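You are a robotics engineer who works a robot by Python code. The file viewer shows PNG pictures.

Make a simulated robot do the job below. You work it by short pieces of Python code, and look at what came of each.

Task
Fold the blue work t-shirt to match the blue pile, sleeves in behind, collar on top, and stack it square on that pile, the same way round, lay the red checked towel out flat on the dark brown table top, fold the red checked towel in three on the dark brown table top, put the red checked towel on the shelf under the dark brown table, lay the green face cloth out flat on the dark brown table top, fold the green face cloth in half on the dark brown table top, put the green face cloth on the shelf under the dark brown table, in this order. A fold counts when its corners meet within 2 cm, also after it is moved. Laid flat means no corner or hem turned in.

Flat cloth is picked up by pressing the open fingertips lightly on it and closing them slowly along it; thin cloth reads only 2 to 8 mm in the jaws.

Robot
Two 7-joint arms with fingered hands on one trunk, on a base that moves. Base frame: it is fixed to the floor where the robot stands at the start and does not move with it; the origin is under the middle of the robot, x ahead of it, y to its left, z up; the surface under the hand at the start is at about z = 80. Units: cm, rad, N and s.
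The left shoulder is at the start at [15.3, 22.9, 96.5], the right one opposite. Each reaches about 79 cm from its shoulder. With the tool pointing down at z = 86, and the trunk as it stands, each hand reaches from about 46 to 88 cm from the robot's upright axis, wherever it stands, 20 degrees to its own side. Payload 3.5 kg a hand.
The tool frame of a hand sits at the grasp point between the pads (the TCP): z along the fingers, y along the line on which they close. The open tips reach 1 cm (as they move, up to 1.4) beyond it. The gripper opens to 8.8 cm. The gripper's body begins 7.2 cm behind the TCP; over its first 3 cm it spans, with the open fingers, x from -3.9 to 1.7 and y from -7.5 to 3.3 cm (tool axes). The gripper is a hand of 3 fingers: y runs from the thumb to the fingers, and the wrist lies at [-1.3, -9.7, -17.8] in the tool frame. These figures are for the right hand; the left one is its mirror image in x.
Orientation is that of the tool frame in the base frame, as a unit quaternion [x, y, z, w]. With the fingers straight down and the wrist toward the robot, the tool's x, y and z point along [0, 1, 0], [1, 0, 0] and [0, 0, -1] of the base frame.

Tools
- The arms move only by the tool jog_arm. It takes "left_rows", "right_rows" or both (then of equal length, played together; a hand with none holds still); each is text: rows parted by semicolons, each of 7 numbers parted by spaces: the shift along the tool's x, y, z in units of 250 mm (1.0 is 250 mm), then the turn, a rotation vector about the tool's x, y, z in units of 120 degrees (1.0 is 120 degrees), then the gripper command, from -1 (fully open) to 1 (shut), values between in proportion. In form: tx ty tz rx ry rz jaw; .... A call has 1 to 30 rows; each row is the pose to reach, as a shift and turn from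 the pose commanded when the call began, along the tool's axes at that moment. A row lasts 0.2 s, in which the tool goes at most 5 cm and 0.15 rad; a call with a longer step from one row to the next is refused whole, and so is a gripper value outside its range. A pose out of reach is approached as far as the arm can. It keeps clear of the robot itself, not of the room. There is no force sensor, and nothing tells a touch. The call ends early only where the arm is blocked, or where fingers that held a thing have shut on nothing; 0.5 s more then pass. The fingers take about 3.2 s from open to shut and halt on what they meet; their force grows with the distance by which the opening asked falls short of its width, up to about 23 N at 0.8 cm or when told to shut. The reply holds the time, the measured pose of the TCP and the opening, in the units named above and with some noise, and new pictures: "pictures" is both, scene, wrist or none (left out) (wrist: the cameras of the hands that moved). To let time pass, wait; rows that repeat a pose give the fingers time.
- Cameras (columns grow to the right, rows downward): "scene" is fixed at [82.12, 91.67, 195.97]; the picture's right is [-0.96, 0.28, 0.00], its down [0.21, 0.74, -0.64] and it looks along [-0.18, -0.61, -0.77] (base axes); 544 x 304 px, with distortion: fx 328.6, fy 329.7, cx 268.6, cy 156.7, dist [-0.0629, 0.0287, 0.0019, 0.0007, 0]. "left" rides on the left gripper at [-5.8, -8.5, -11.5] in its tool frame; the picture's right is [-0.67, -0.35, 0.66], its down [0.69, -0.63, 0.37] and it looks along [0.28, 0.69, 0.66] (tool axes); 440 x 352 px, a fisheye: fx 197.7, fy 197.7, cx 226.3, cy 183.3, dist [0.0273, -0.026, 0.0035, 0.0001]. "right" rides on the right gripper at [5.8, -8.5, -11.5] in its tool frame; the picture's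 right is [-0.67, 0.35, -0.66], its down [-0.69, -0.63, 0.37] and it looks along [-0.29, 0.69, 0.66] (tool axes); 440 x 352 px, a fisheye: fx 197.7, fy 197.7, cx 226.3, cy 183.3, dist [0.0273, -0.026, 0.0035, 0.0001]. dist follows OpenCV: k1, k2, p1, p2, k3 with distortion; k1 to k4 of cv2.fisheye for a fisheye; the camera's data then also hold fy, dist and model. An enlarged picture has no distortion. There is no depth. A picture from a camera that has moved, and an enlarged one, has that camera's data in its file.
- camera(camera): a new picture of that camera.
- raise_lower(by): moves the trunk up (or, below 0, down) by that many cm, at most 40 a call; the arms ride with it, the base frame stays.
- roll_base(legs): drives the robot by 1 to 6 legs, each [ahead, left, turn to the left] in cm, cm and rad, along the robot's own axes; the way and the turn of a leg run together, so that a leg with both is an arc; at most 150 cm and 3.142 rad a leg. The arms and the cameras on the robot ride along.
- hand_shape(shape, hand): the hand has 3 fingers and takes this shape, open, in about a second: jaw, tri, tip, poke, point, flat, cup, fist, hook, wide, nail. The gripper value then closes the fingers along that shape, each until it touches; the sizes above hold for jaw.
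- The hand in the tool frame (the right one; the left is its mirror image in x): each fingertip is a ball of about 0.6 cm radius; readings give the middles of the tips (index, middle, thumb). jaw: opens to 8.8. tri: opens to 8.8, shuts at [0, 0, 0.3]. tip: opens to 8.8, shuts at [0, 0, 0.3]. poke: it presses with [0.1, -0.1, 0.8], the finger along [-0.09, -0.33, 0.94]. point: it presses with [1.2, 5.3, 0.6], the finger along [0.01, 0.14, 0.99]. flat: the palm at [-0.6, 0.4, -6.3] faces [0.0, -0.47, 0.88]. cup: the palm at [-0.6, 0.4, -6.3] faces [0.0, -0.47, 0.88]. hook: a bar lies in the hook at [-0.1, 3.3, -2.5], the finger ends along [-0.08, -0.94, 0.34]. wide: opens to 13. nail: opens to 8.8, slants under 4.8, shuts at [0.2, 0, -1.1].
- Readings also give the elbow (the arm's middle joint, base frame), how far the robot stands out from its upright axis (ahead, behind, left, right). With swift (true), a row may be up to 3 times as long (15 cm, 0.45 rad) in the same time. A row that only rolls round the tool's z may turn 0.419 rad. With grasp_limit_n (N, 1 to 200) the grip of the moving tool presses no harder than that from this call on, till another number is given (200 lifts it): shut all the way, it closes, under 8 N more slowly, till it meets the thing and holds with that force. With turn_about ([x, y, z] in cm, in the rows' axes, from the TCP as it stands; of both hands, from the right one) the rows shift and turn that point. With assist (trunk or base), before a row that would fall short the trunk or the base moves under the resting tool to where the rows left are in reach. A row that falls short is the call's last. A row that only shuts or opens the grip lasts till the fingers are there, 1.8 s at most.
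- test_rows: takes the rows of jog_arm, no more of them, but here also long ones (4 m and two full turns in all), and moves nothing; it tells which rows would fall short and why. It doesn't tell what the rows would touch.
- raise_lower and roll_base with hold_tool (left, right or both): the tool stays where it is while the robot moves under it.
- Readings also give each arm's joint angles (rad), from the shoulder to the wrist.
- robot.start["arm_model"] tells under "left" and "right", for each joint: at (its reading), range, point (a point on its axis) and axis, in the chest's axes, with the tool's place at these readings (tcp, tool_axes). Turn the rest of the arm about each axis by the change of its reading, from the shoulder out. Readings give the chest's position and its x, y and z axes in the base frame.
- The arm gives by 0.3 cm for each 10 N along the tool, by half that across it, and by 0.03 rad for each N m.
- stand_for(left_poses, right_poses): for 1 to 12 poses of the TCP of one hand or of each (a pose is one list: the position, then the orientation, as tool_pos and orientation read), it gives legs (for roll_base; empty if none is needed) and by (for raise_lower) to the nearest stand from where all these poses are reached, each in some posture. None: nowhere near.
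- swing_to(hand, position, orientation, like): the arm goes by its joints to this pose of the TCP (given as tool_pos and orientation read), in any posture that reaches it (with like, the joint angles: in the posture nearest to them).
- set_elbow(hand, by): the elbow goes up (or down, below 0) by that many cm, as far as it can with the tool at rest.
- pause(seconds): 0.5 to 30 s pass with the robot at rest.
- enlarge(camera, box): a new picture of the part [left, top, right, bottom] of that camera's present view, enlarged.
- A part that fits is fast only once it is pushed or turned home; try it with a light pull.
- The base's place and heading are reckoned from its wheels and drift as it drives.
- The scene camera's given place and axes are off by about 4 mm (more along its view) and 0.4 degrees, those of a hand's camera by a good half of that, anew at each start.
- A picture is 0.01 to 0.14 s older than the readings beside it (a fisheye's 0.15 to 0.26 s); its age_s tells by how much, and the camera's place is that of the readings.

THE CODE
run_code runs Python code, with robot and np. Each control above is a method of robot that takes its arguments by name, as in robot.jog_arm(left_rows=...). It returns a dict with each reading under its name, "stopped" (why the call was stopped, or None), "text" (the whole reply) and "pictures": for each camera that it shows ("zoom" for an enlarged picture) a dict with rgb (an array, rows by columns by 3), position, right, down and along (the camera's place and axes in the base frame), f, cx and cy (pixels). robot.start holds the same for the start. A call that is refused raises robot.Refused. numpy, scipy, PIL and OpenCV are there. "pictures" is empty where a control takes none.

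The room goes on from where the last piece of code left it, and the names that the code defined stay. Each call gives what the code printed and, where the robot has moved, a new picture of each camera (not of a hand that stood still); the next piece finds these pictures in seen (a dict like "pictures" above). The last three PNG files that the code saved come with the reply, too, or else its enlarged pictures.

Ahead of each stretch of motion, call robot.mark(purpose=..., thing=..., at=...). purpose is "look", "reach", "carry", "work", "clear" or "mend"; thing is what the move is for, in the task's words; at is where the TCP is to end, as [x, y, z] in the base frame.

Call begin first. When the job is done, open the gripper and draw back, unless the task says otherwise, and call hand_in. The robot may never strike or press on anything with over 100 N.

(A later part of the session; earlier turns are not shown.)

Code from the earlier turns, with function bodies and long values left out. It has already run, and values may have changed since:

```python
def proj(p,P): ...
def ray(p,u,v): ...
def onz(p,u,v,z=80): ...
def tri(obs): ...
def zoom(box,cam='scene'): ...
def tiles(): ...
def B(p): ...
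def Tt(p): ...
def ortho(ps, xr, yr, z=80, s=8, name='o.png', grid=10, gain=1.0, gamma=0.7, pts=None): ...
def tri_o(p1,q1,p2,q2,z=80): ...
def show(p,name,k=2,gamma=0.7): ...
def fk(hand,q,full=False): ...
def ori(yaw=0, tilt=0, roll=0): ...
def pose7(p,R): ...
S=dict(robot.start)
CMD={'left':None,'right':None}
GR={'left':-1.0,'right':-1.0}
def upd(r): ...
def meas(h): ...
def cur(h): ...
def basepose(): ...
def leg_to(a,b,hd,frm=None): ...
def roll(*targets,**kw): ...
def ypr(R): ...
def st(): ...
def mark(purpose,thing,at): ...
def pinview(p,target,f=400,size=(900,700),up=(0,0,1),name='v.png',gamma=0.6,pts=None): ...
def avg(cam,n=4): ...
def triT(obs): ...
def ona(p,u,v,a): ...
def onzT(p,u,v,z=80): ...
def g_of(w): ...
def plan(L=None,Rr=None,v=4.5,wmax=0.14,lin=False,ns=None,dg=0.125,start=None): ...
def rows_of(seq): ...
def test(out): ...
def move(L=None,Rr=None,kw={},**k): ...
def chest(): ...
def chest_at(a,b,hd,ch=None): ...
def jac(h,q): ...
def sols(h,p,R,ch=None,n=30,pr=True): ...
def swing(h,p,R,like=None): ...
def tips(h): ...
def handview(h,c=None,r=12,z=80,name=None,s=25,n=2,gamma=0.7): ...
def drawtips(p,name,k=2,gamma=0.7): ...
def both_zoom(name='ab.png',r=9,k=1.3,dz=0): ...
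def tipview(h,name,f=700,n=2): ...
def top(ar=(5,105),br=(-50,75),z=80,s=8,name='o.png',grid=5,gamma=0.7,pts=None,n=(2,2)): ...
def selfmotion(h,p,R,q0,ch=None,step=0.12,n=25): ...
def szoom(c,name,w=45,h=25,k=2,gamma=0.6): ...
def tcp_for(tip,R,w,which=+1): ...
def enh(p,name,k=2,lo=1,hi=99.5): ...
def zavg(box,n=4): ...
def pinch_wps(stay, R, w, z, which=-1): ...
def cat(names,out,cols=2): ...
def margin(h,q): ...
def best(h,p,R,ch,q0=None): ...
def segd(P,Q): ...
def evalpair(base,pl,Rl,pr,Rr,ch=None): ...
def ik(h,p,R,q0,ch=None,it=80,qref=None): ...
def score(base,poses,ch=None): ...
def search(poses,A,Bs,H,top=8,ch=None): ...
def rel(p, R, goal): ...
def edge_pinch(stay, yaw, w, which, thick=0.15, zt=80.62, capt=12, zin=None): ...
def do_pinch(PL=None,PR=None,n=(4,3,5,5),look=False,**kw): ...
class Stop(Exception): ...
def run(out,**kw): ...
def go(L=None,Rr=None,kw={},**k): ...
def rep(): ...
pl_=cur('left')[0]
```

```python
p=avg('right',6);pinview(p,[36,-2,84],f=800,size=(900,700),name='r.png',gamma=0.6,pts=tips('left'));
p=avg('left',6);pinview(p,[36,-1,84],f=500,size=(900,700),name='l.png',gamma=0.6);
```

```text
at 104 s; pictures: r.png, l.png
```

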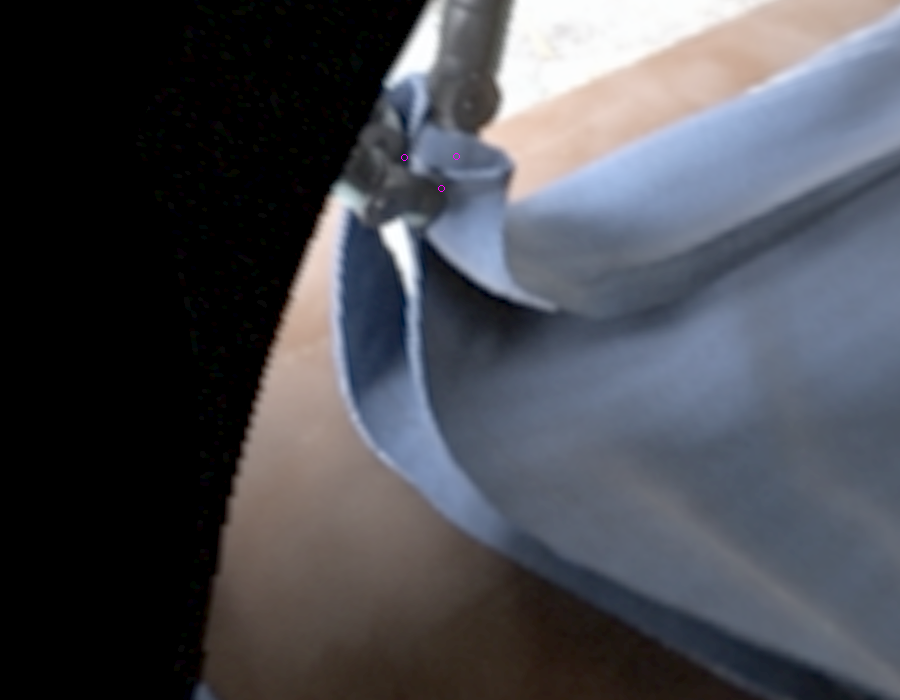

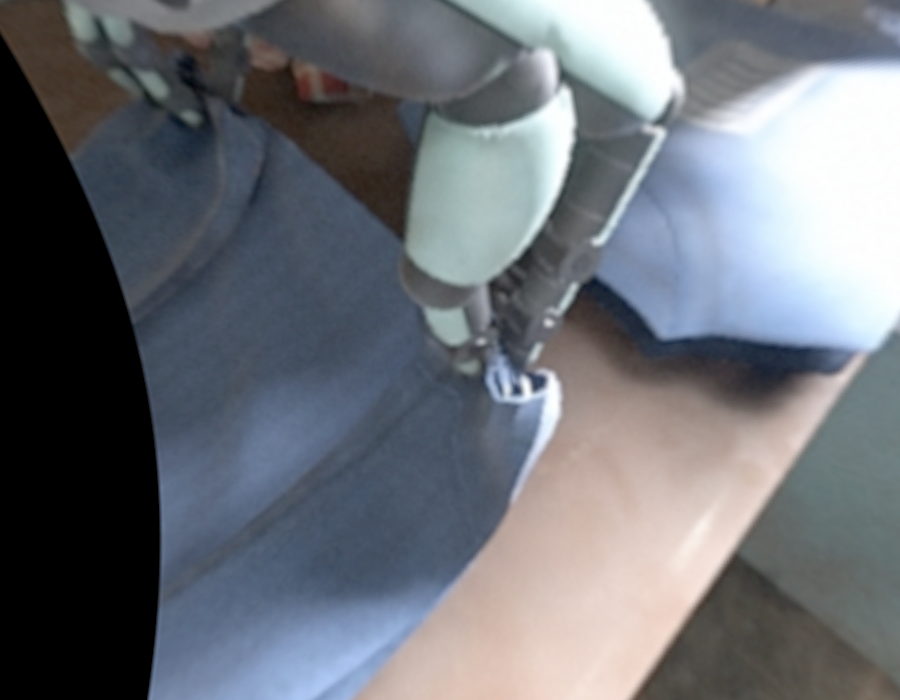

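```python
mark('mend','blue work t-shirt, near hem corner',[37.2,-2,81.8])
go(L=[([35.6,-1.6,85.3],ori(-90,-3)),([37.2,-2.1,81.9],ori(-90,-3))],Rr=[([52.5,-1.8,84.8],),([52.5,-2.3,82.0],)],v=1.3)
go(L=[([37.2,-0.9,82.0],None,2.6),([37.2,-0.2,82.6],None,4.4)],ns=[5,4]);rep()
p=avg('right',5);pinview(p,[36,-2,82],f=700,size=(800,600),name='r.png',gamma=0.6,pts=tips('left'));
handview('left',c=[36,0],r=12,z=80.5,n=4,gamma=0.7);tipview('left','l.png',f=500);
```

```text
6 rows; err {'left': array([-0.08, -0.06, -0.18]), 'right': array([-0.08,  0.05, -0.07])} w {'left': 0.0, 'right': 0.88}
9 rows; err {'left': array([-0.  , -0.05, -0.21])} w {'left': 4.22}
   left [37.2  -0.25 82.39] cmd z 82.60 ytr [-90.1  -3.2  -0. ] tipz [82.02 81.93 82.29] [[-0.52, 2.64, 0.22], [1.0, 2.8, 0.3], [0.01, -2.84, 0.26]] w 4.22
   right [52.43 -2.23 81.94] cmd z 82.00 ytr [89.9  2.  -0. ] tipz [81.66 81.78 81.88] [[0.52, 0.95, 0.31], [-0.98, 0.89, 0.19], [0.22, -0.39, 0.05]] w 0.88
at 109 s; pictures: scene, right, left, r.png, left.png, l.png
```

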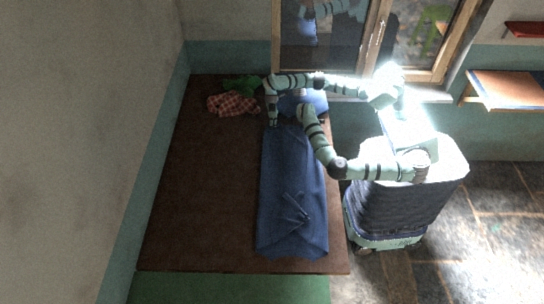

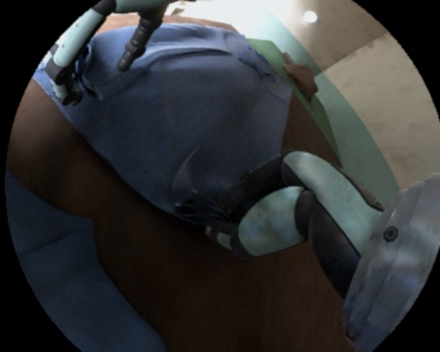

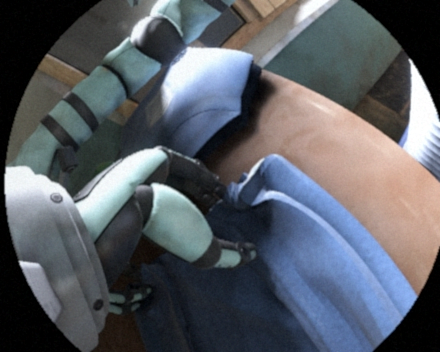

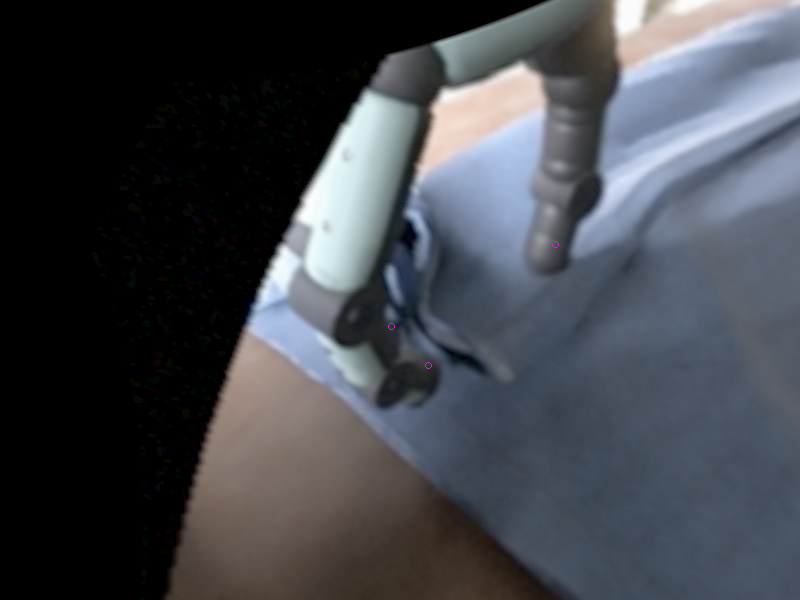

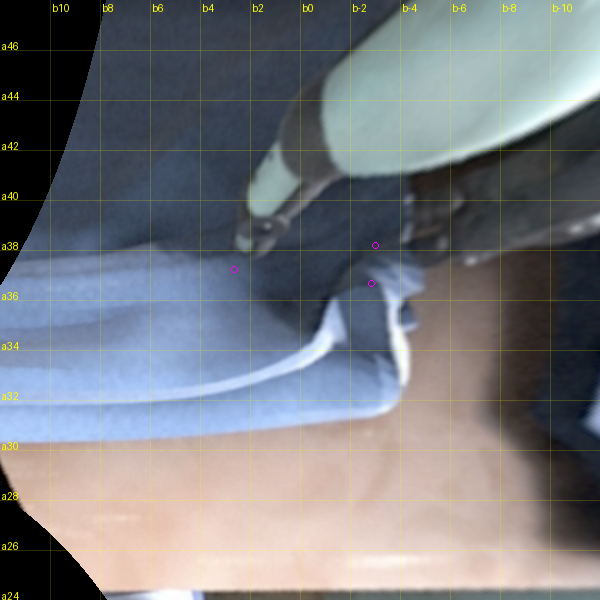

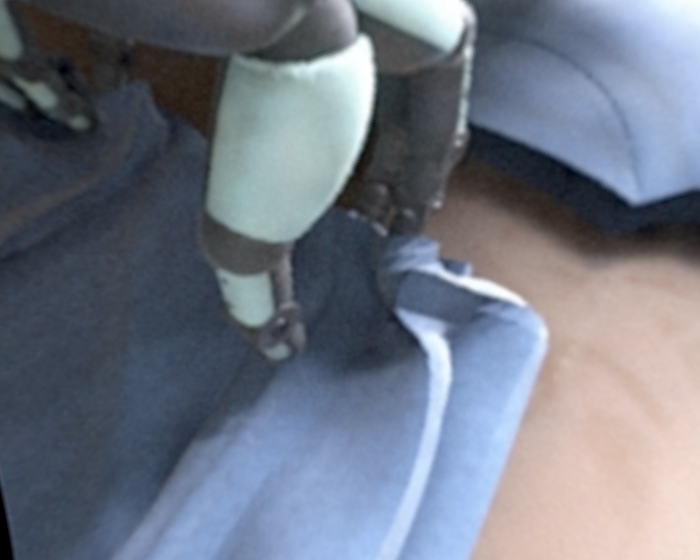

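```python
mark('mend','blue work t-shirt, near hem corner',[35.0,-2.4,81.05])
go(L=[([36.3,-2.3,82.9],ori(-90,-4),4.8),([35.0,-2.4,82.4],ori(-90,-4),4.8),([35.0,-2.4,81.08],)],ns=[2,2,3]);rep()
go(L=[(None,ori(-90,-5),0),(None,None,0)],ns=[13,2],lin=True);rep()
mark('work','blue work t-shirt, fold hem to collar',[35.5,60,83])
go(L=[([35.0,-1.0,87.5],ori(-90,-4))],Rr=[([52.5,-1.2,87.5],ori(90,2))],v=1.3);rep()
p=avg('right',5);pinview(p,[38,-2,84],f=700,size=(800,600),name='r.png',gamma=0.6,pts=tips('left'));szoom([42,-1,84],'a.png',w=50,h=28);tipview('left','l.png',f=500);
```

```text
7 rows; err {'left': array([-0.04, -0.01,  0.14])} w {'left': 4.73}
   left [34.96 -2.41 81.22] cmd z 81.08 ytr [-90.1  -3.8  -0.1] tipz [80.77 80.72 81.17] [[-0.46, 2.93, 0.26], [0.98, 3.01, 0.3], [-0.02, -3.06, 0.25]] w 4.73
   right [52.39 -2.22 81.94] cmd z 82.00 ytr [89.9  2.  -0. ] tipz [81.66 81.78 81.88] [[0.52, 0.95, 0.31], [-0.98, 0.89, 0.19], [0.22, -0.39, 0.05]] w 0.88
15 rows; err {'left': array([-0.11, -0.08,  0.11])} w {'left': 1.12}
   left [34.89 -2.48 81.19] cmd z 81.08 ytr [-90.1  -5.1  -0.3] tipz [80.79 80.77 81.21] [[-0.51, 0.88, 0.33], [0.92, 0.95, 0.33], [-0.01, -0.8, 0.05]] w 1.12
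   right [52.39 -2.18 81.99] cmd z 82.00 ytr [89.9  2.  -0. ] tipz [81.72 81.83 81.93] [[0.47, 1.13, 0.31], [-0.98, 0.89, 0.19], [0.22, -0.39, 0.05]] w 0.88
6 rows; err {'left': array([-0.02, -0.02, -0.16]), 'right': array([-0.04,  0.13, -0.05])} w {'left': 0.85, 'right': 0.85}
   left [34.98 -1.02 87.34] cmd z 87.50 ytr [-90.1  -4.2  -0.4] tipz [86.96 87.08 87.3 ] [[-0.36, 0.95, 0.31], [0.94, 0.85, 0.19], [0.0, -0.74, 0.09]] w 0.85
   right [52.46 -1.07 87.45] cmd z 87.50 ytr [89.9  2.  -0. ] tipz [87.18 87.29 87.39] [[0.47, 1.13, 0.31], [-0.98, 0.89, 0.19], [0.22, -0.39, 0.05]] w 0.85
at 116 s; pictures: scene, right, left, r.png, a.png, l.png
```

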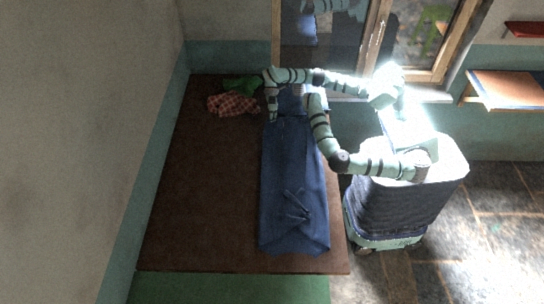

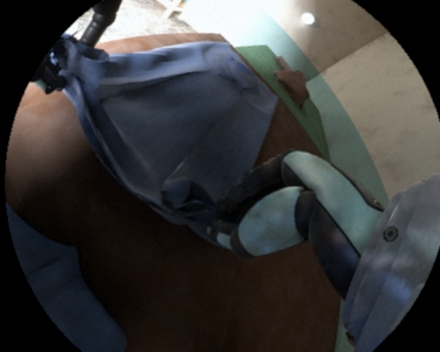

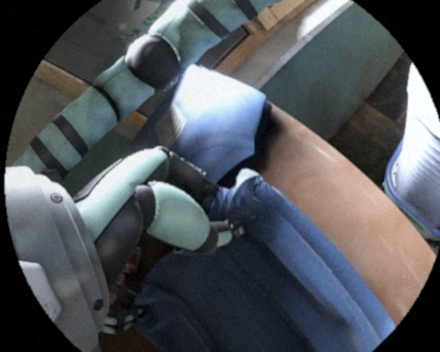

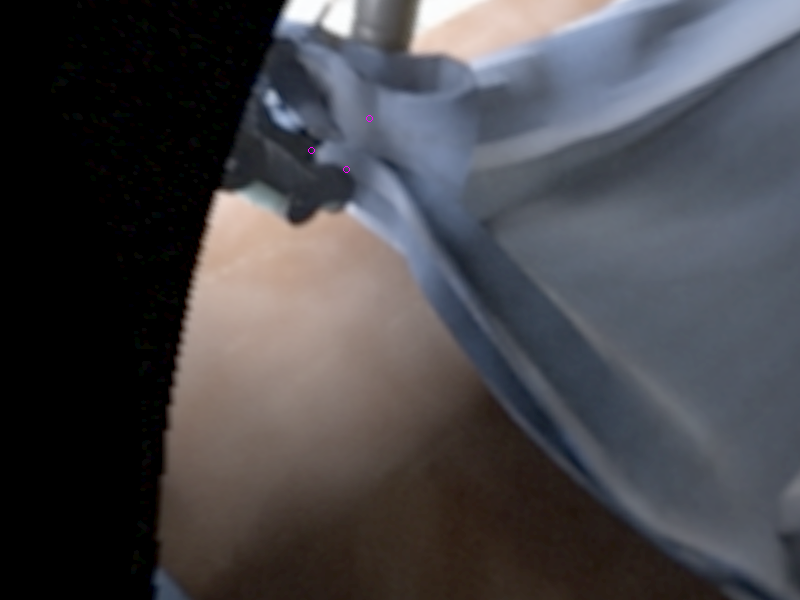

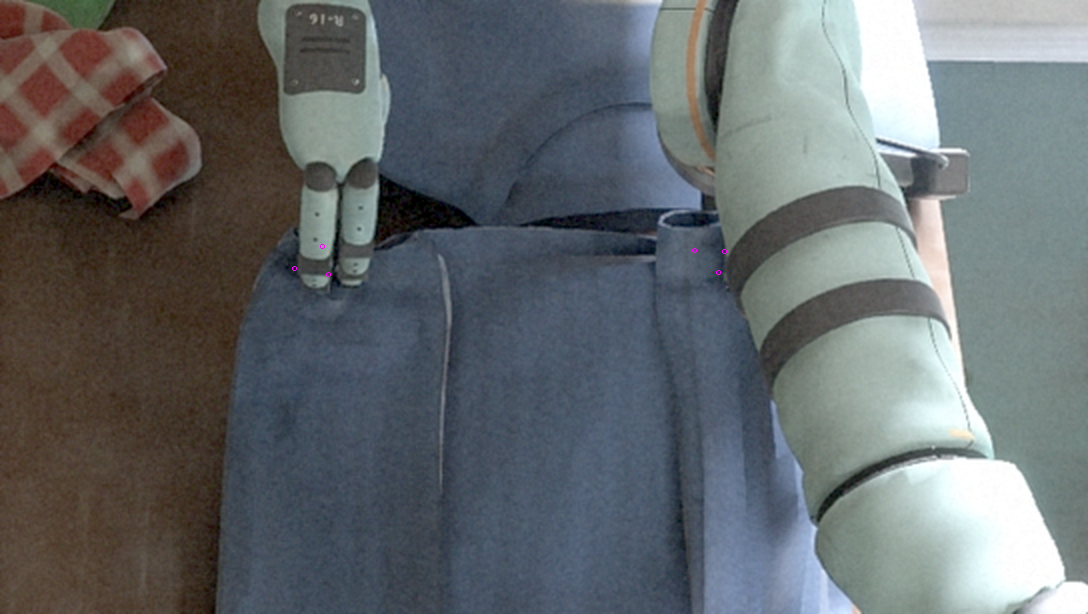

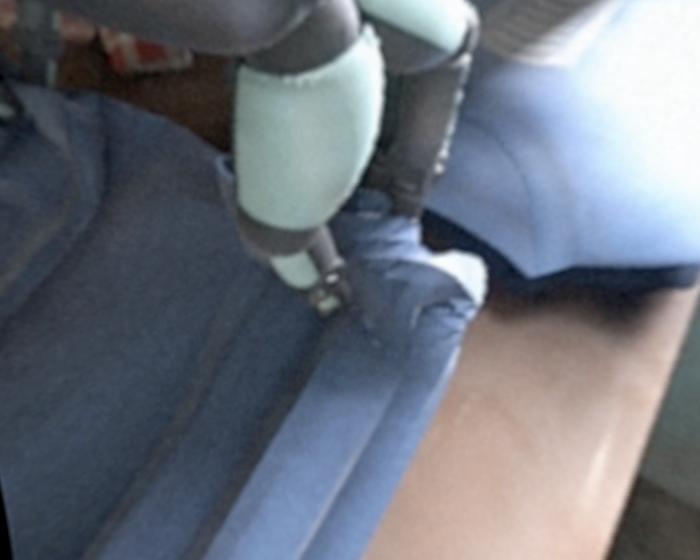

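```python
top(ar=(15,75),br=(-15,75),s=10,n=(1,2),name='o0.png');
mark('work','blue work t-shirt, fold hem to collar',[36,57,83])
go(L=[([35.1,3,94.5],ori(-90,0)),([35.2,9.5,101],ori(-90,3))],Rr=[([52.6,2.8,94.5],ori(90,0)),([52.7,9.3,101],ori(90,-3))],v=2.6)
b0=basepose();roll((b0[0]+1.0,b0[1]+37,b0[2]));st()
top(ar=(15,75),br=(-15,75),s=10,n=(1,2));
```

```text
7 rows; err {'left': array([ 0.06, -0.08, -0.15]), 'right': array([0.2 , 0.26, 0.05])} w {'left': 0.85, 'right': 0.85}
roll [[6.03, 36.52, 0.0]] stopped None base [-15.6  44.7   8.4]
left p [ 36.21  46.68 100.84] ytr [-89.5   2.9  -0.2] w 0.85 q [ 2.17  0.75 -0.92  1.45  2.57 -1.68  0.14] elb [ 24.  79. 105.] tips [[-0.36, 0.95, 0.31], [0.94, 0.85, 0.19], [0.0, -0.74, 0.09]]
right p [ 53.82  46.98 101.06] ytr [90.7 -2.8  0.1] w 0.85 q [ 2.25  0.59 -0.82  0.5   2.49 -2.16 -0.12] elb [ 31.  28. 106.] tips [[0.57, 1.02, 0.31], [-0.98, 0.89, 0.19], [0.22, -0.39, 0.05]]
t 121.5 base [-15.6  44.7   8.4] chest [-5.8 45.8 95.2] bow 0.425 travel [-5.4, 40.1]
at 122 s; pictures: scene, right, left, o0.png, o.png
```

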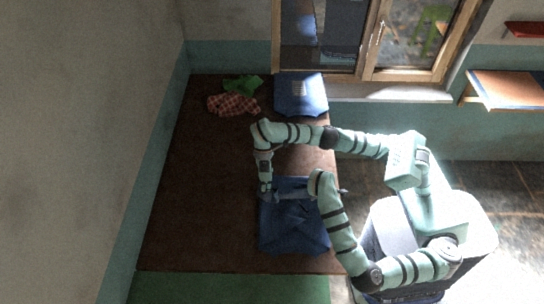

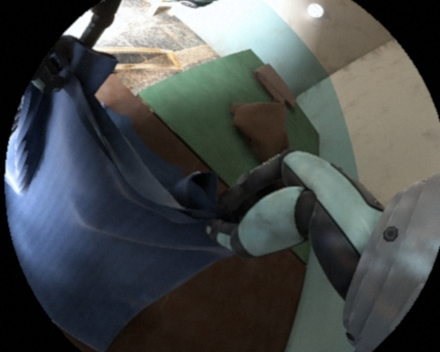

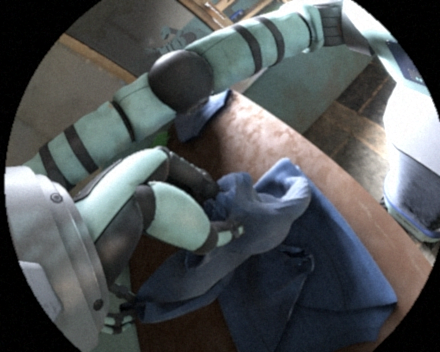

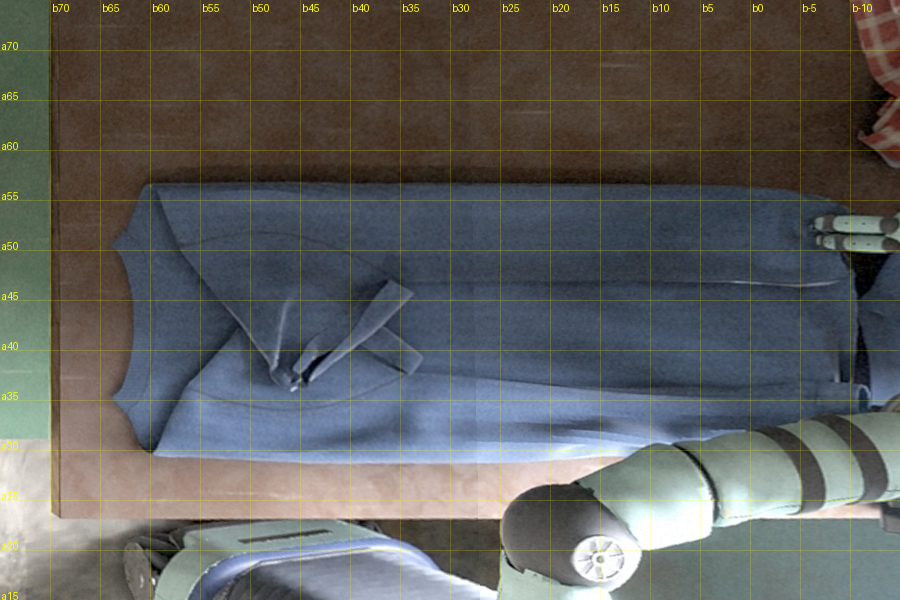

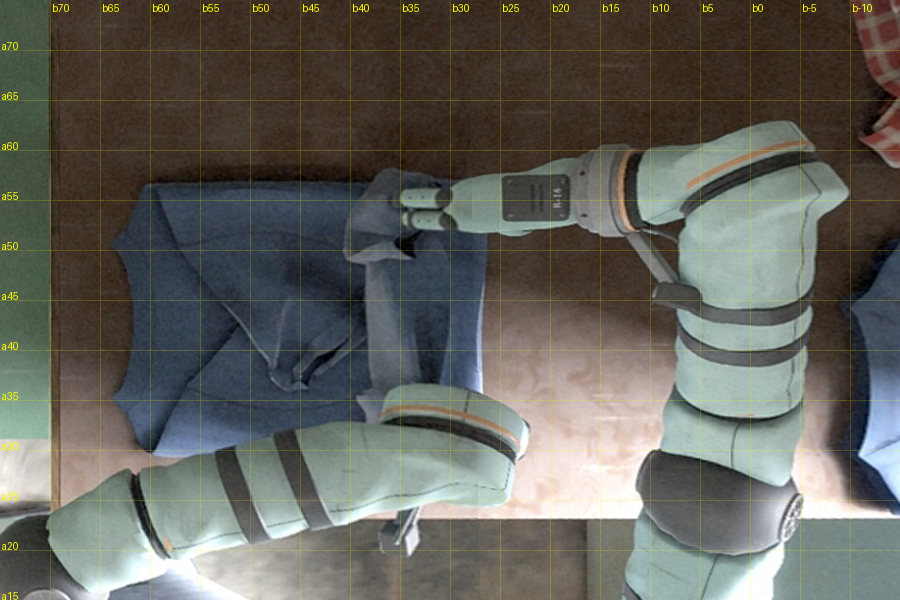

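```python
go(L=[([35.4,53,93],ori(-90,6)),([34.7,56.6,83.4],ori(-90,8))],Rr=[([53.0,53,93],ori(90,-4)),([52.3,56.6,83.4],ori(90,-5))],v=2.4);st()
top(ar=(18,68),br=(15,72),s=16,n=(1,2),z=81);tipview('left','l.png',f=450);tipview('right','r.png',f=450);cat(['l.png','r.png'],'c.png')
```

```text
9 rows; err {'left': array([-0.02,  0.18, -0.06]), 'right': array([-0.03,  0.03, -0.05])} w {'left': 0.85, 'right': 0.85}
left p [34.68 56.78 83.34] ytr [-89.9   7.9   0.1] w 0.85 q [ 1.56  1.02 -0.78  1.88  2.34 -1.43 -0.16] elb [19. 90. 91.] tips [[-0.36, 0.95, 0.31], [0.94, 0.85, 0.19], [0.0, -0.74, 0.09]]
right p [52.27 56.63 83.35] ytr [90.1 -5.  -0.4] w 0.85 q [ 1.92  0.48 -0.87  0.86  2.11 -1.69 -0.16] elb [33. 29. 95.] tips [[0.57, 1.02, 0.31], [-0.98, 0.89, 0.19], [0.22, -0.39, 0.05]]
t 125.0 base [-15.6  44.7   8.4] chest [-5.8 46.  95.2] bow 0.426 travel [-5.4, 40.1]
at 125 s; pictures: scene, right, left, o.png, c.png
```

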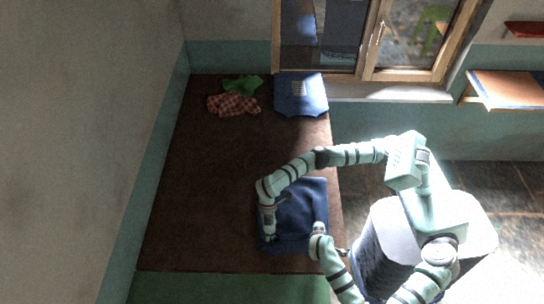

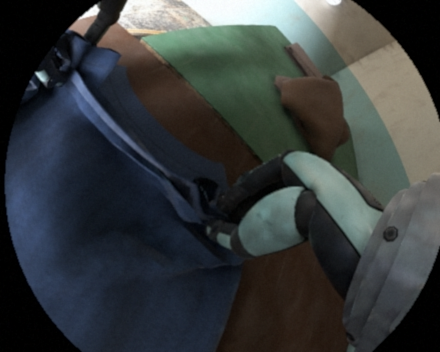

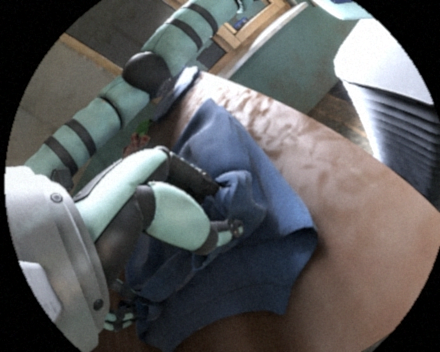

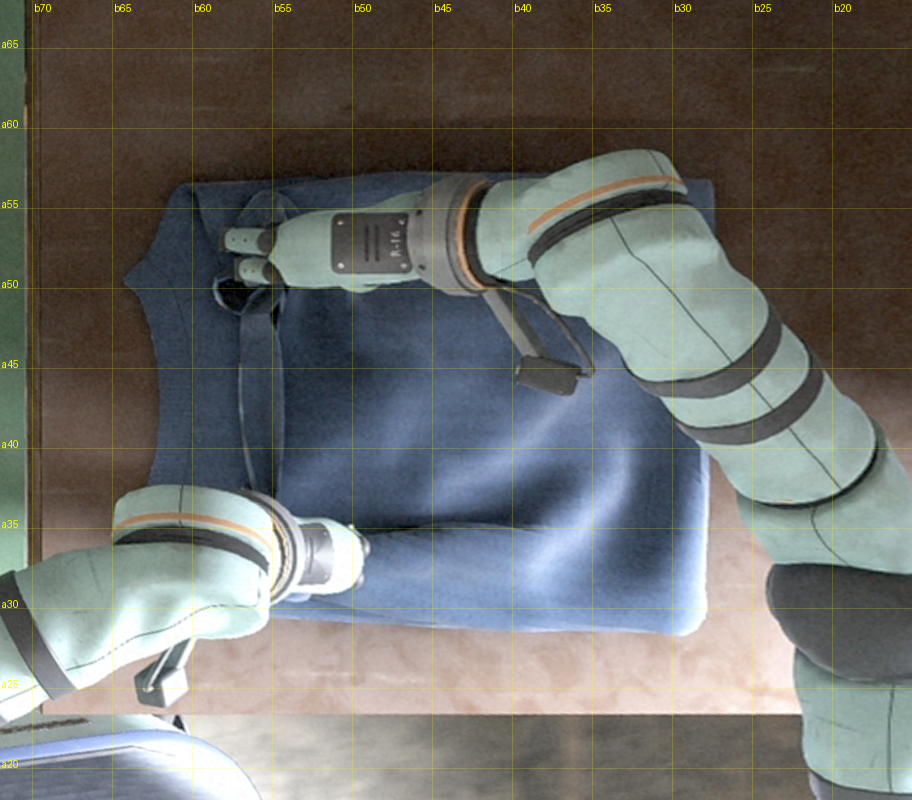

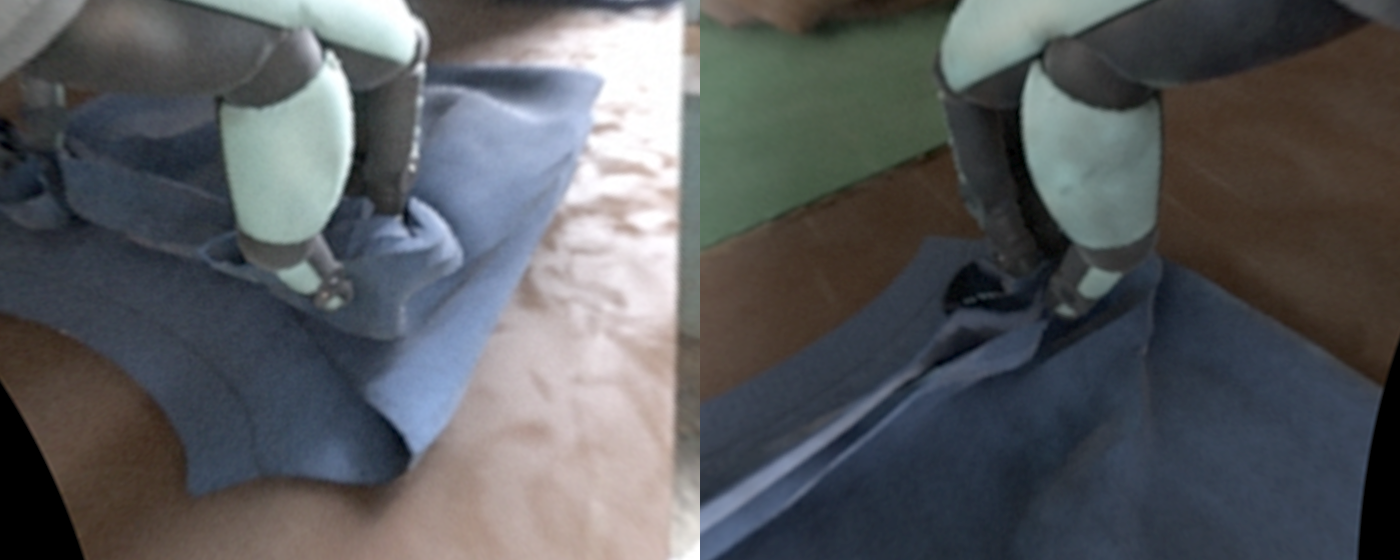

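```python
go(L=[([34.5,59.2,82.9],ori(-90,10))],Rr=[([52.5,59.0,82.9],ori(90,-8))],v=1.0)
mark('clear','blue work t-shirt',[34.5,62,86])
go(L=[([34.5,60.5,83.1],None,3.4),([34.5,62.5,84.2],ori(-90,5),4.5),([34.5,63,86],ori(-90,0),4.8)],Rr=[([52.5,60.3,83.1],None,3.4),([52.5,62.3,84.2],ori(90,-4),4.5),([52.5,62.8,86],ori(90,0),4.8)],ns=[6,3,2]);rep()
top(ar=(18,68),br=(15,72),s=16,n=(1,2),z=81);tipview('left','l.png',f=400);tipview('right','r.png',f=400);cat(['l.png','r.png'],'c.png')
```

```text
3 rows; err {'left': array([ 0.01,  0.2 , -0.07]), 'right': array([-0.04,  0.03, -0.1 ])} w {'left': 0.85, 'right': 0.85}
11 rows; err {'left': array([ 0.03,  0.1 , -0.02]), 'right': array([ 0.03, -0.01, -0.1 ])} w {'left': 4.59, 'right': 4.62}
   left [34.53 63.1  85.98] cmd z 86.00 ytr [-90.    0.2  -0.1] tipz [85.71 85.71 85.82] [[-0.48, 3.05, 0.28], [0.9, 2.97, 0.28], [-0.02, -3.0, 0.15]] w 4.59
   right [52.53 62.79 85.9 ] cmd z 86.00 ytr [89.8 -0.3 -0.2] tipz [85.59 85.61 85.72] [[0.55, 2.97, 0.29], [-0.96, 2.98, 0.28], [-0.04, -2.99, 0.2]] w 4.62
at 130 s; pictures: scene, right, left, o.png, c.png
```

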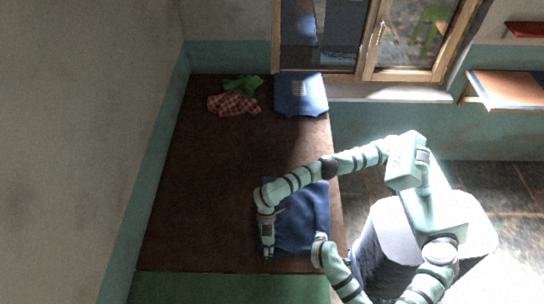

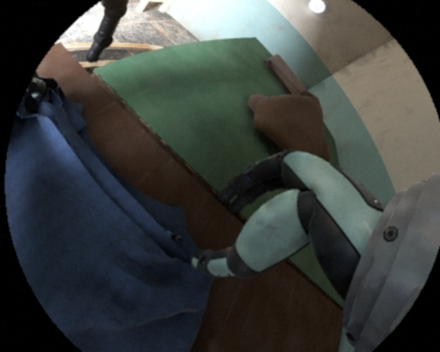

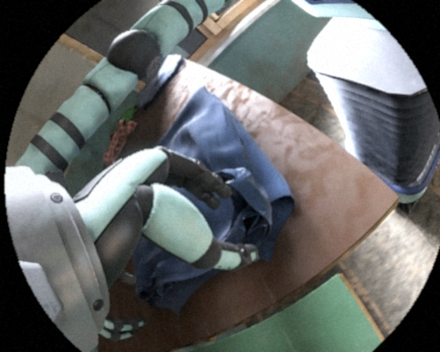

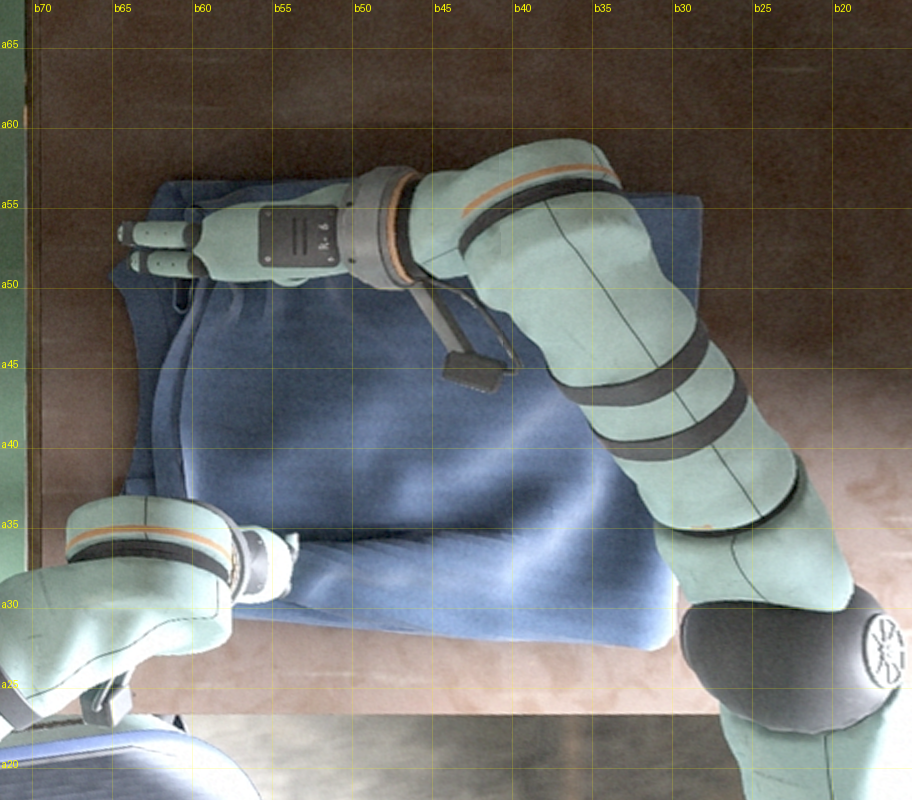

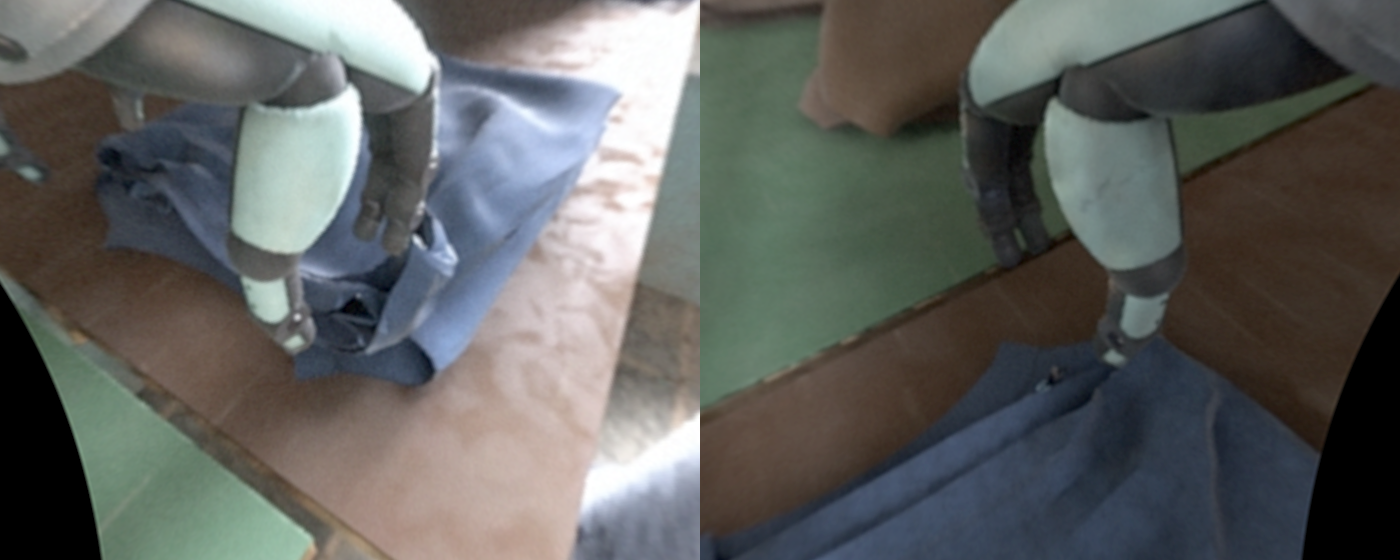

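```python
print('pick')
pick=[([33.5,60,81.3],ori(80),[54.5,60,81.3],ori(90))]
r=search(pick,(-12,-8,-4),(0,8,16,24),(35,45,55,65),top=8)
print('lay all')
lay=[([48.5,-40,115],ori(-85,35),[28,-40,115],ori(-65,35)),([48.5,-22,104],ori(-90,30),[28,-22,104],ori(-70,30)),([48.5,-13,85],ori(-90,20),[28,-13,85],ori(-75,20))]
r=search(lay,(-14,-9,-4),(5,12,19,26,33),(-35,-45,-55,-65),top=8)
for l in lay:
    print('single');r=search([l],(-14,-9,-4),(5,12,19,26,33),(-35,-45,-55,-65),top=3)
```

```text
pick
(-8, 8, 55) m0.68 d21
(-4, 0, 65) m0.64 d21
(-4, 8, 55) m0.58 d21
(-12, 16, 55) m0.49 d21
(-12, 8, 55) m0.46 d21
(-4, 8, 45) m0.44 d21
(-8, 16, 55) m0.43 d21
(-12, 16, 45) m0.40 d21
lay all
(-14, 12, -45) m-0.10 d20
(-9, 19, -55) m-0.26 d20
(-9, 26, -65) m-0.37 d20
(-4, 26, -65) m-0.37 d20
(-14, 12, -55) m-0.45 d17
(-9, 12, -55) m-0.51 d17
(-14, 5, -45) m-0.55 d15
(-14, 19, -65) m-0.57 d18
single
(-4, 26, -65) m0.51 d20
(-4, 19, -55) m0.50 d20
(-9, 19, -55) m0.49 d20
single
(-14, 33, -55) m0.56 d20
(-9, 33, -55) m0.52 d20
(-9, 33, -45) m0.50 d20
single
(-14, 33, -55) m0.33 d20
(-9, 33, -55) m0.20 d20
(-14, 33, -45) m0.17 d20
at 130 s; pictures: none, as the robot has not moved
```

```python
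G=(-8,8,55)
pl_,Rl=rel([33.5,53,91],ori(82),G);pr_,Rr_=rel([54.5,53,91],ori(90),G);print(pl_,pr_,ypr(Rl),ypr(Rr_))
mark('reach','blue work t-shirt, collar end',[33.5,53,91])
go(L=[([37,58,91],ori(-55),4.8),(pl_,Rl,5.5)],Rr=[([55,52,91],ori(75),4.8),(pr_,Rr_,5.5)]);st()
roll(G);st()
top(ar=(18,68),br=(15,72),s=16,n=(1,2),z=81);enh(zavg([250,205,345,265]),'a.png')
```

```text
[45.59355045 45.50363247 91.        ] [60.02070454 30.24397242 91.        ] [35.39367806 -0.          0.        ] [43.39367806 -0.          0.        ]
16 rows; err {'left': array([0.05, 0.15, 0.02]), 'right': array([-0.05, -0.06, -0.03])} w {'left': 5.44, 'right': 5.34}
left p [45.64 45.66 91.02] ytr [35.3 -0.1  0.1] w 5.44 q [ 2.52  0.41 -1.62  1.27  2.17 -1.97  2.45] elb [ 23.  67. 111.] tips [[-0.48, 3.33, 0.41], [0.84, 3.45, 0.26], [0.0, -3.44, 0.18]]
right p [59.97 30.19 90.97] ytr [43.4  0.1  0.1] w 5.34 q [ 1.82  1.14 -0.87  1.2   2.05 -1.56  0.33] elb [30. 10. 99.] tips [[0.5, 3.27, 0.27], [-1.04, 3.35, 0.29], [0.09, -3.43, 0.18]]
t 134.7 base [-15.6  44.7   8.4] chest [-5.8 45.8 95.2] bow 0.425 travel [-5.4, 40.1]
roll [[-13.19, -36.26, 0.8134]] stopped None base [-8.2  7.6 53.8]
left p [33.86 52.52 91.02] ytr [80.8 -0.1 -0. ] w 5.44 q [ 2.52  0.41 -1.62  1.27  2.17 -1.97  2.45] elb [  3.  51. 111.] tips [[-0.48, 3.33, 0.41], [0.84, 3.45, 0.26], [0.0, -3.44, 0.18]]
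right p [54.9  51.89 91.03] ytr [89.   0.  -0.1] w 5.34 q [ 1.82  1.14 -0.87  1.2   2.05 -1.57  0.33] elb [49. 16. 99.] tips [[0.5, 3.27, 0.27], [-1.04, 3.35, 0.29], [0.09, -3.43, 0.18]]
t 137.3 base [-8.2  7.6 53.8] chest [-2.2 15.9 95.2] bow 0.425 travel [-5.4, 40.1]
at 137 s; pictures: scene, right, left, o.png, a.png
```

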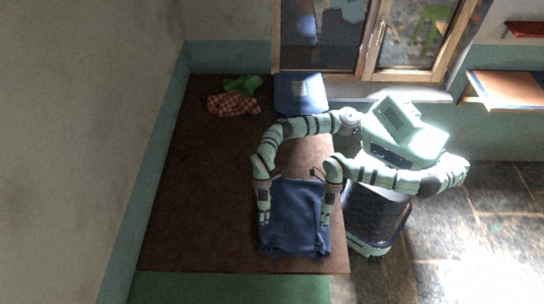

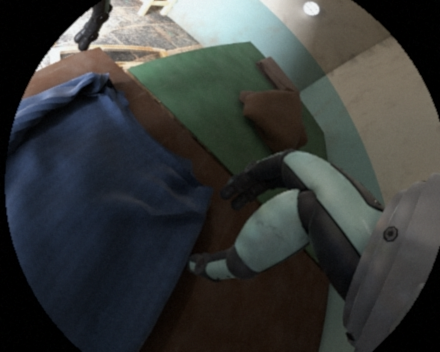

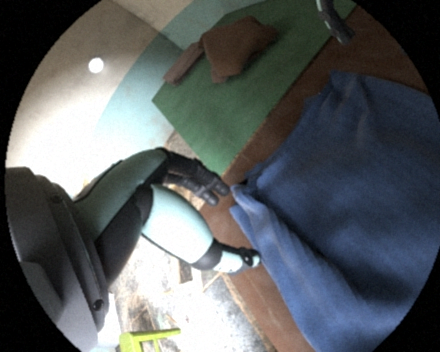

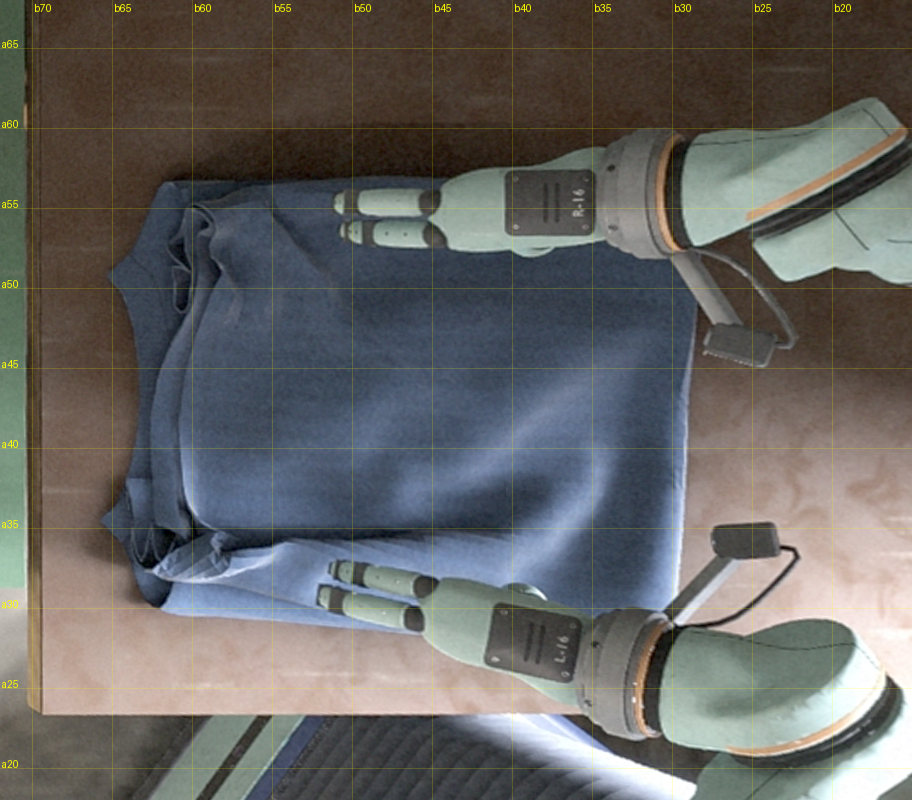

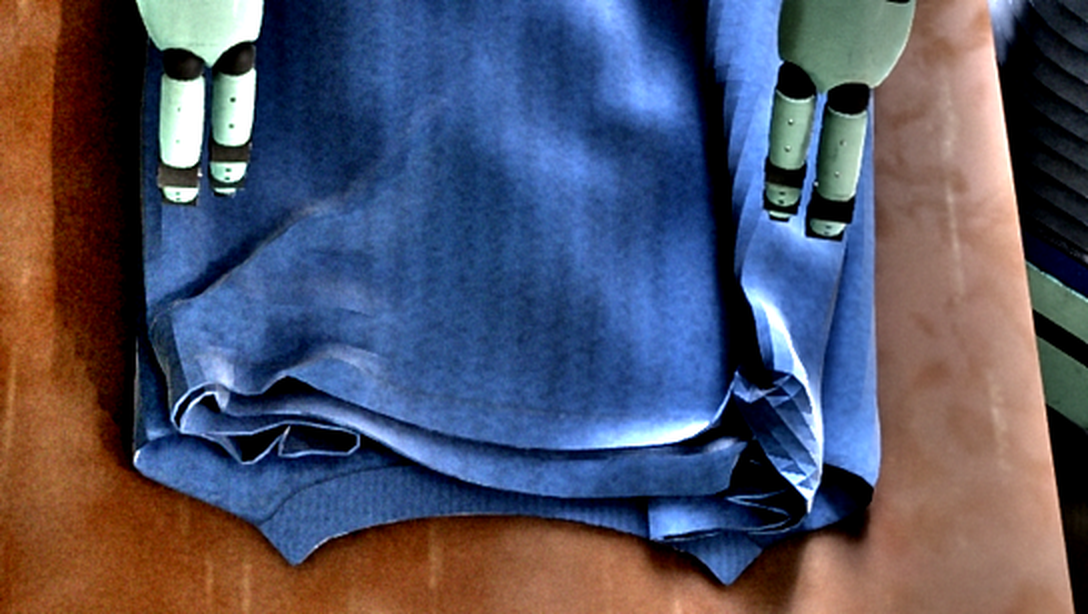

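```python
def stack_pinch(c,yaw,w,which,thick,zt=80.66,wend=1.3,capt=22):
    # c=(a,b) TCP at rest; which=-1: thumb on the stack, +1: fingers on the stack; the other tip stays on the table
    out=[]
    for ww in (w,(w+wend)/2,wend):
        d=ww+1.24;t=min(capt,np.degrees(np.arcsin(min(0.9,thick/d))))*which
        R=ori(yaw,t);z=zt-(R@np.array([0,-which*d/2,0.25]))[2]
        out.append((np.array([c[0],c[1],z]),R,ww))
    return out
PL=stack_pinch((33.6,61.0),88,5.4,-1,1.05);PR=stack_pinch((55.0,60.8),88,5.4,-1,0.8)
mark('reach','blue work t-shirt, collar end',PL[0][0])
go(L=[(PL[0][0]+[0,-0.5,4.5],PL[0][1],5.4),PL[0]],Rr=[(PR[0][0]+[0,-0.5,4.5],PR[0][1],5.4),PR[0]],ns=[4,5]);rep()
szoom([43,60,82],'a.png',w=50,h=28);tipview('left','l.png',f=500);tipview('right','r.png',f=500);cat(['l.png','r.png'],'c.png')
```

```text
9 rows; err {'left': array([ 0.04, -0.08,  0.13]), 'right': array([0.21, 0.17, 0.11])} w {'left': 5.44, 'right': 5.37}
   left [33.64 60.92 81.56] cmd z 81.43 ytr [87.9 -9.   0.1] tipz [80.76 80.72 81.92] [[-0.57, 3.32, 0.28], [0.97, 3.36, 0.32], [0.0, -3.44, 0.18]] w 5.44
   right [55.21 60.97 81.42] cmd z 81.31 ytr [88.  -6.9  0. ] tipz [80.76 80.73 81.65] [[0.5, 3.27, 0.27], [-1.04, 3.35, 0.29], [0.09, -3.43, 0.18]] w 5.37
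at 139 s; pictures: scene, right, left, a.png, c.png
```

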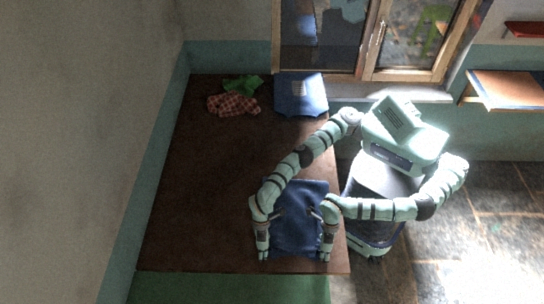

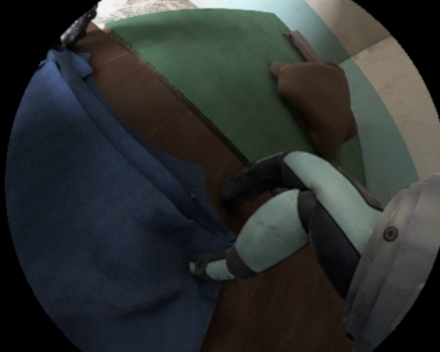

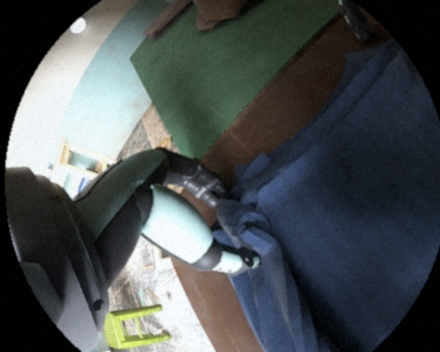

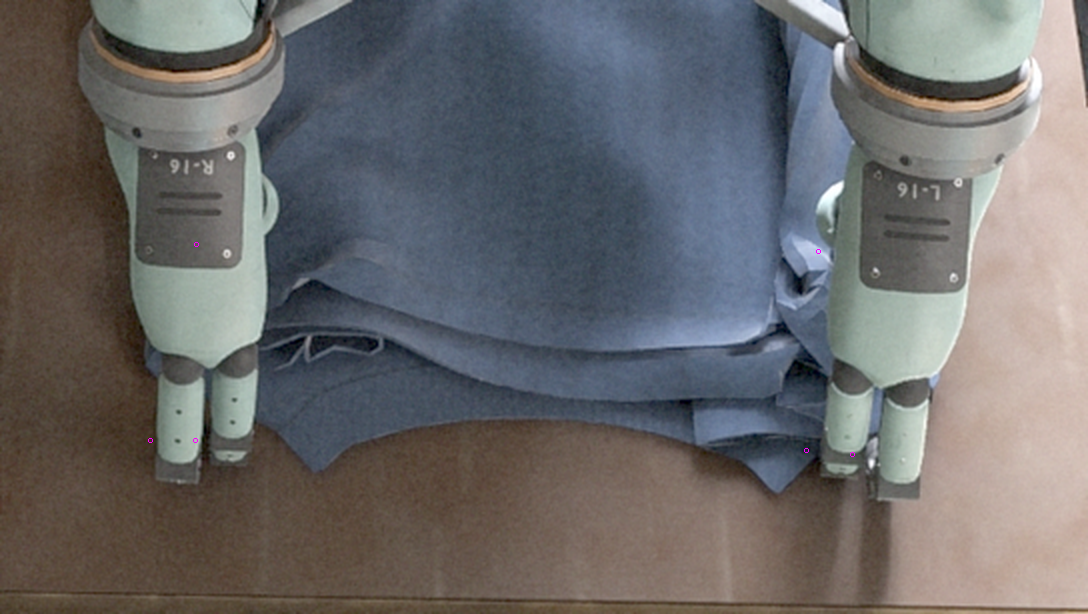

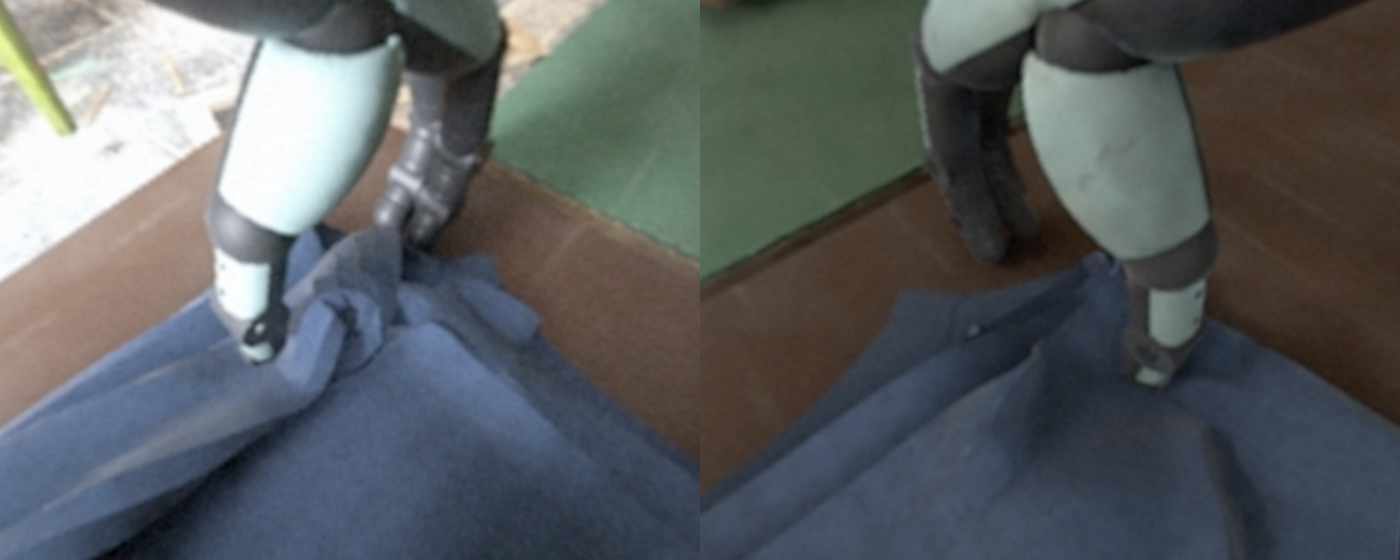

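```python
PL=stack_pinch((33.6,61.0),88,5.4,-1,0.7,capt=15);PR=stack_pinch((55.0,60.8),88,5.4,-1,0.5,capt=12)
mark('work','blue work t-shirt, pinch collar end',PL[2][0])
go(L=PL+[(None,None,0),(None,None,0)],Rr=PR+[(None,None,0),(None,None,0)],ns=[1,5,5,3,2],lin=True,kw=dict(grasp_limit_n=18));rep()
mark('carry','blue work t-shirt',[38,-13,85])
go(L=[([33.6,60.0,87],ori(86,0))],Rr=[([55,59.8,87],ori(88,0))],v=1.2);rep()
szoom([43,60,85],'a.png',w=50,h=28);tipview('left','l.png',f=500);tipview('right','r.png',f=500);cat(['l.png','r.png'],'c.png')
```

```text
16 right hand would fall short: row 10, 11, 12, 13, 14, 15, 16 (row 10: the arm is stretched; short by 0.3 cm and 0.035 rad; the last pose is in reach with the trunk moved by -5.0 cm; with assist the robot looks for a place from which the rows are in reach)
left fingertips at the last pose, as now bent (base frame): [[51.6, 51.1, 80.1], [50.3, 51.5, 80.1], [49.0, 45.2, 81.9]]
right fingertips at the last pose, as now bent (base frame): [[71.1, 44.9, 80.2], [72.5, 44.5, 80.2], [69.4, 38.6, 81.6]]
Traceback (most recent call last):
  File "code57", line 4, in <module>
    go(L=PL+[(None,None,0),(None,None,0)],Rr=PR+[(None,None,0),(None,None,0)],ns=[1,5,5,3,2],lin=True,kw=dict(grasp_limit_n=18));rep()
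    ~~^^^^^^^^^^^^^^^^^^^^^^^^^^^^^^^^^^^^^^^^^^^^^^^^^^^^^^^^^^^^^^^^^^^^^^^^^^^^^^^^^^^^^^^^^^^^^^^^^^^^^^^^^^^^^^^^^^^^^^^^^^
  File "code45", line 22, in go
    if 'short' in r['text']: print(N,r['text']);raise Stop()
                                                ^^^^^^^^^^^^
Stop
at 139 s; pictures: scene
```

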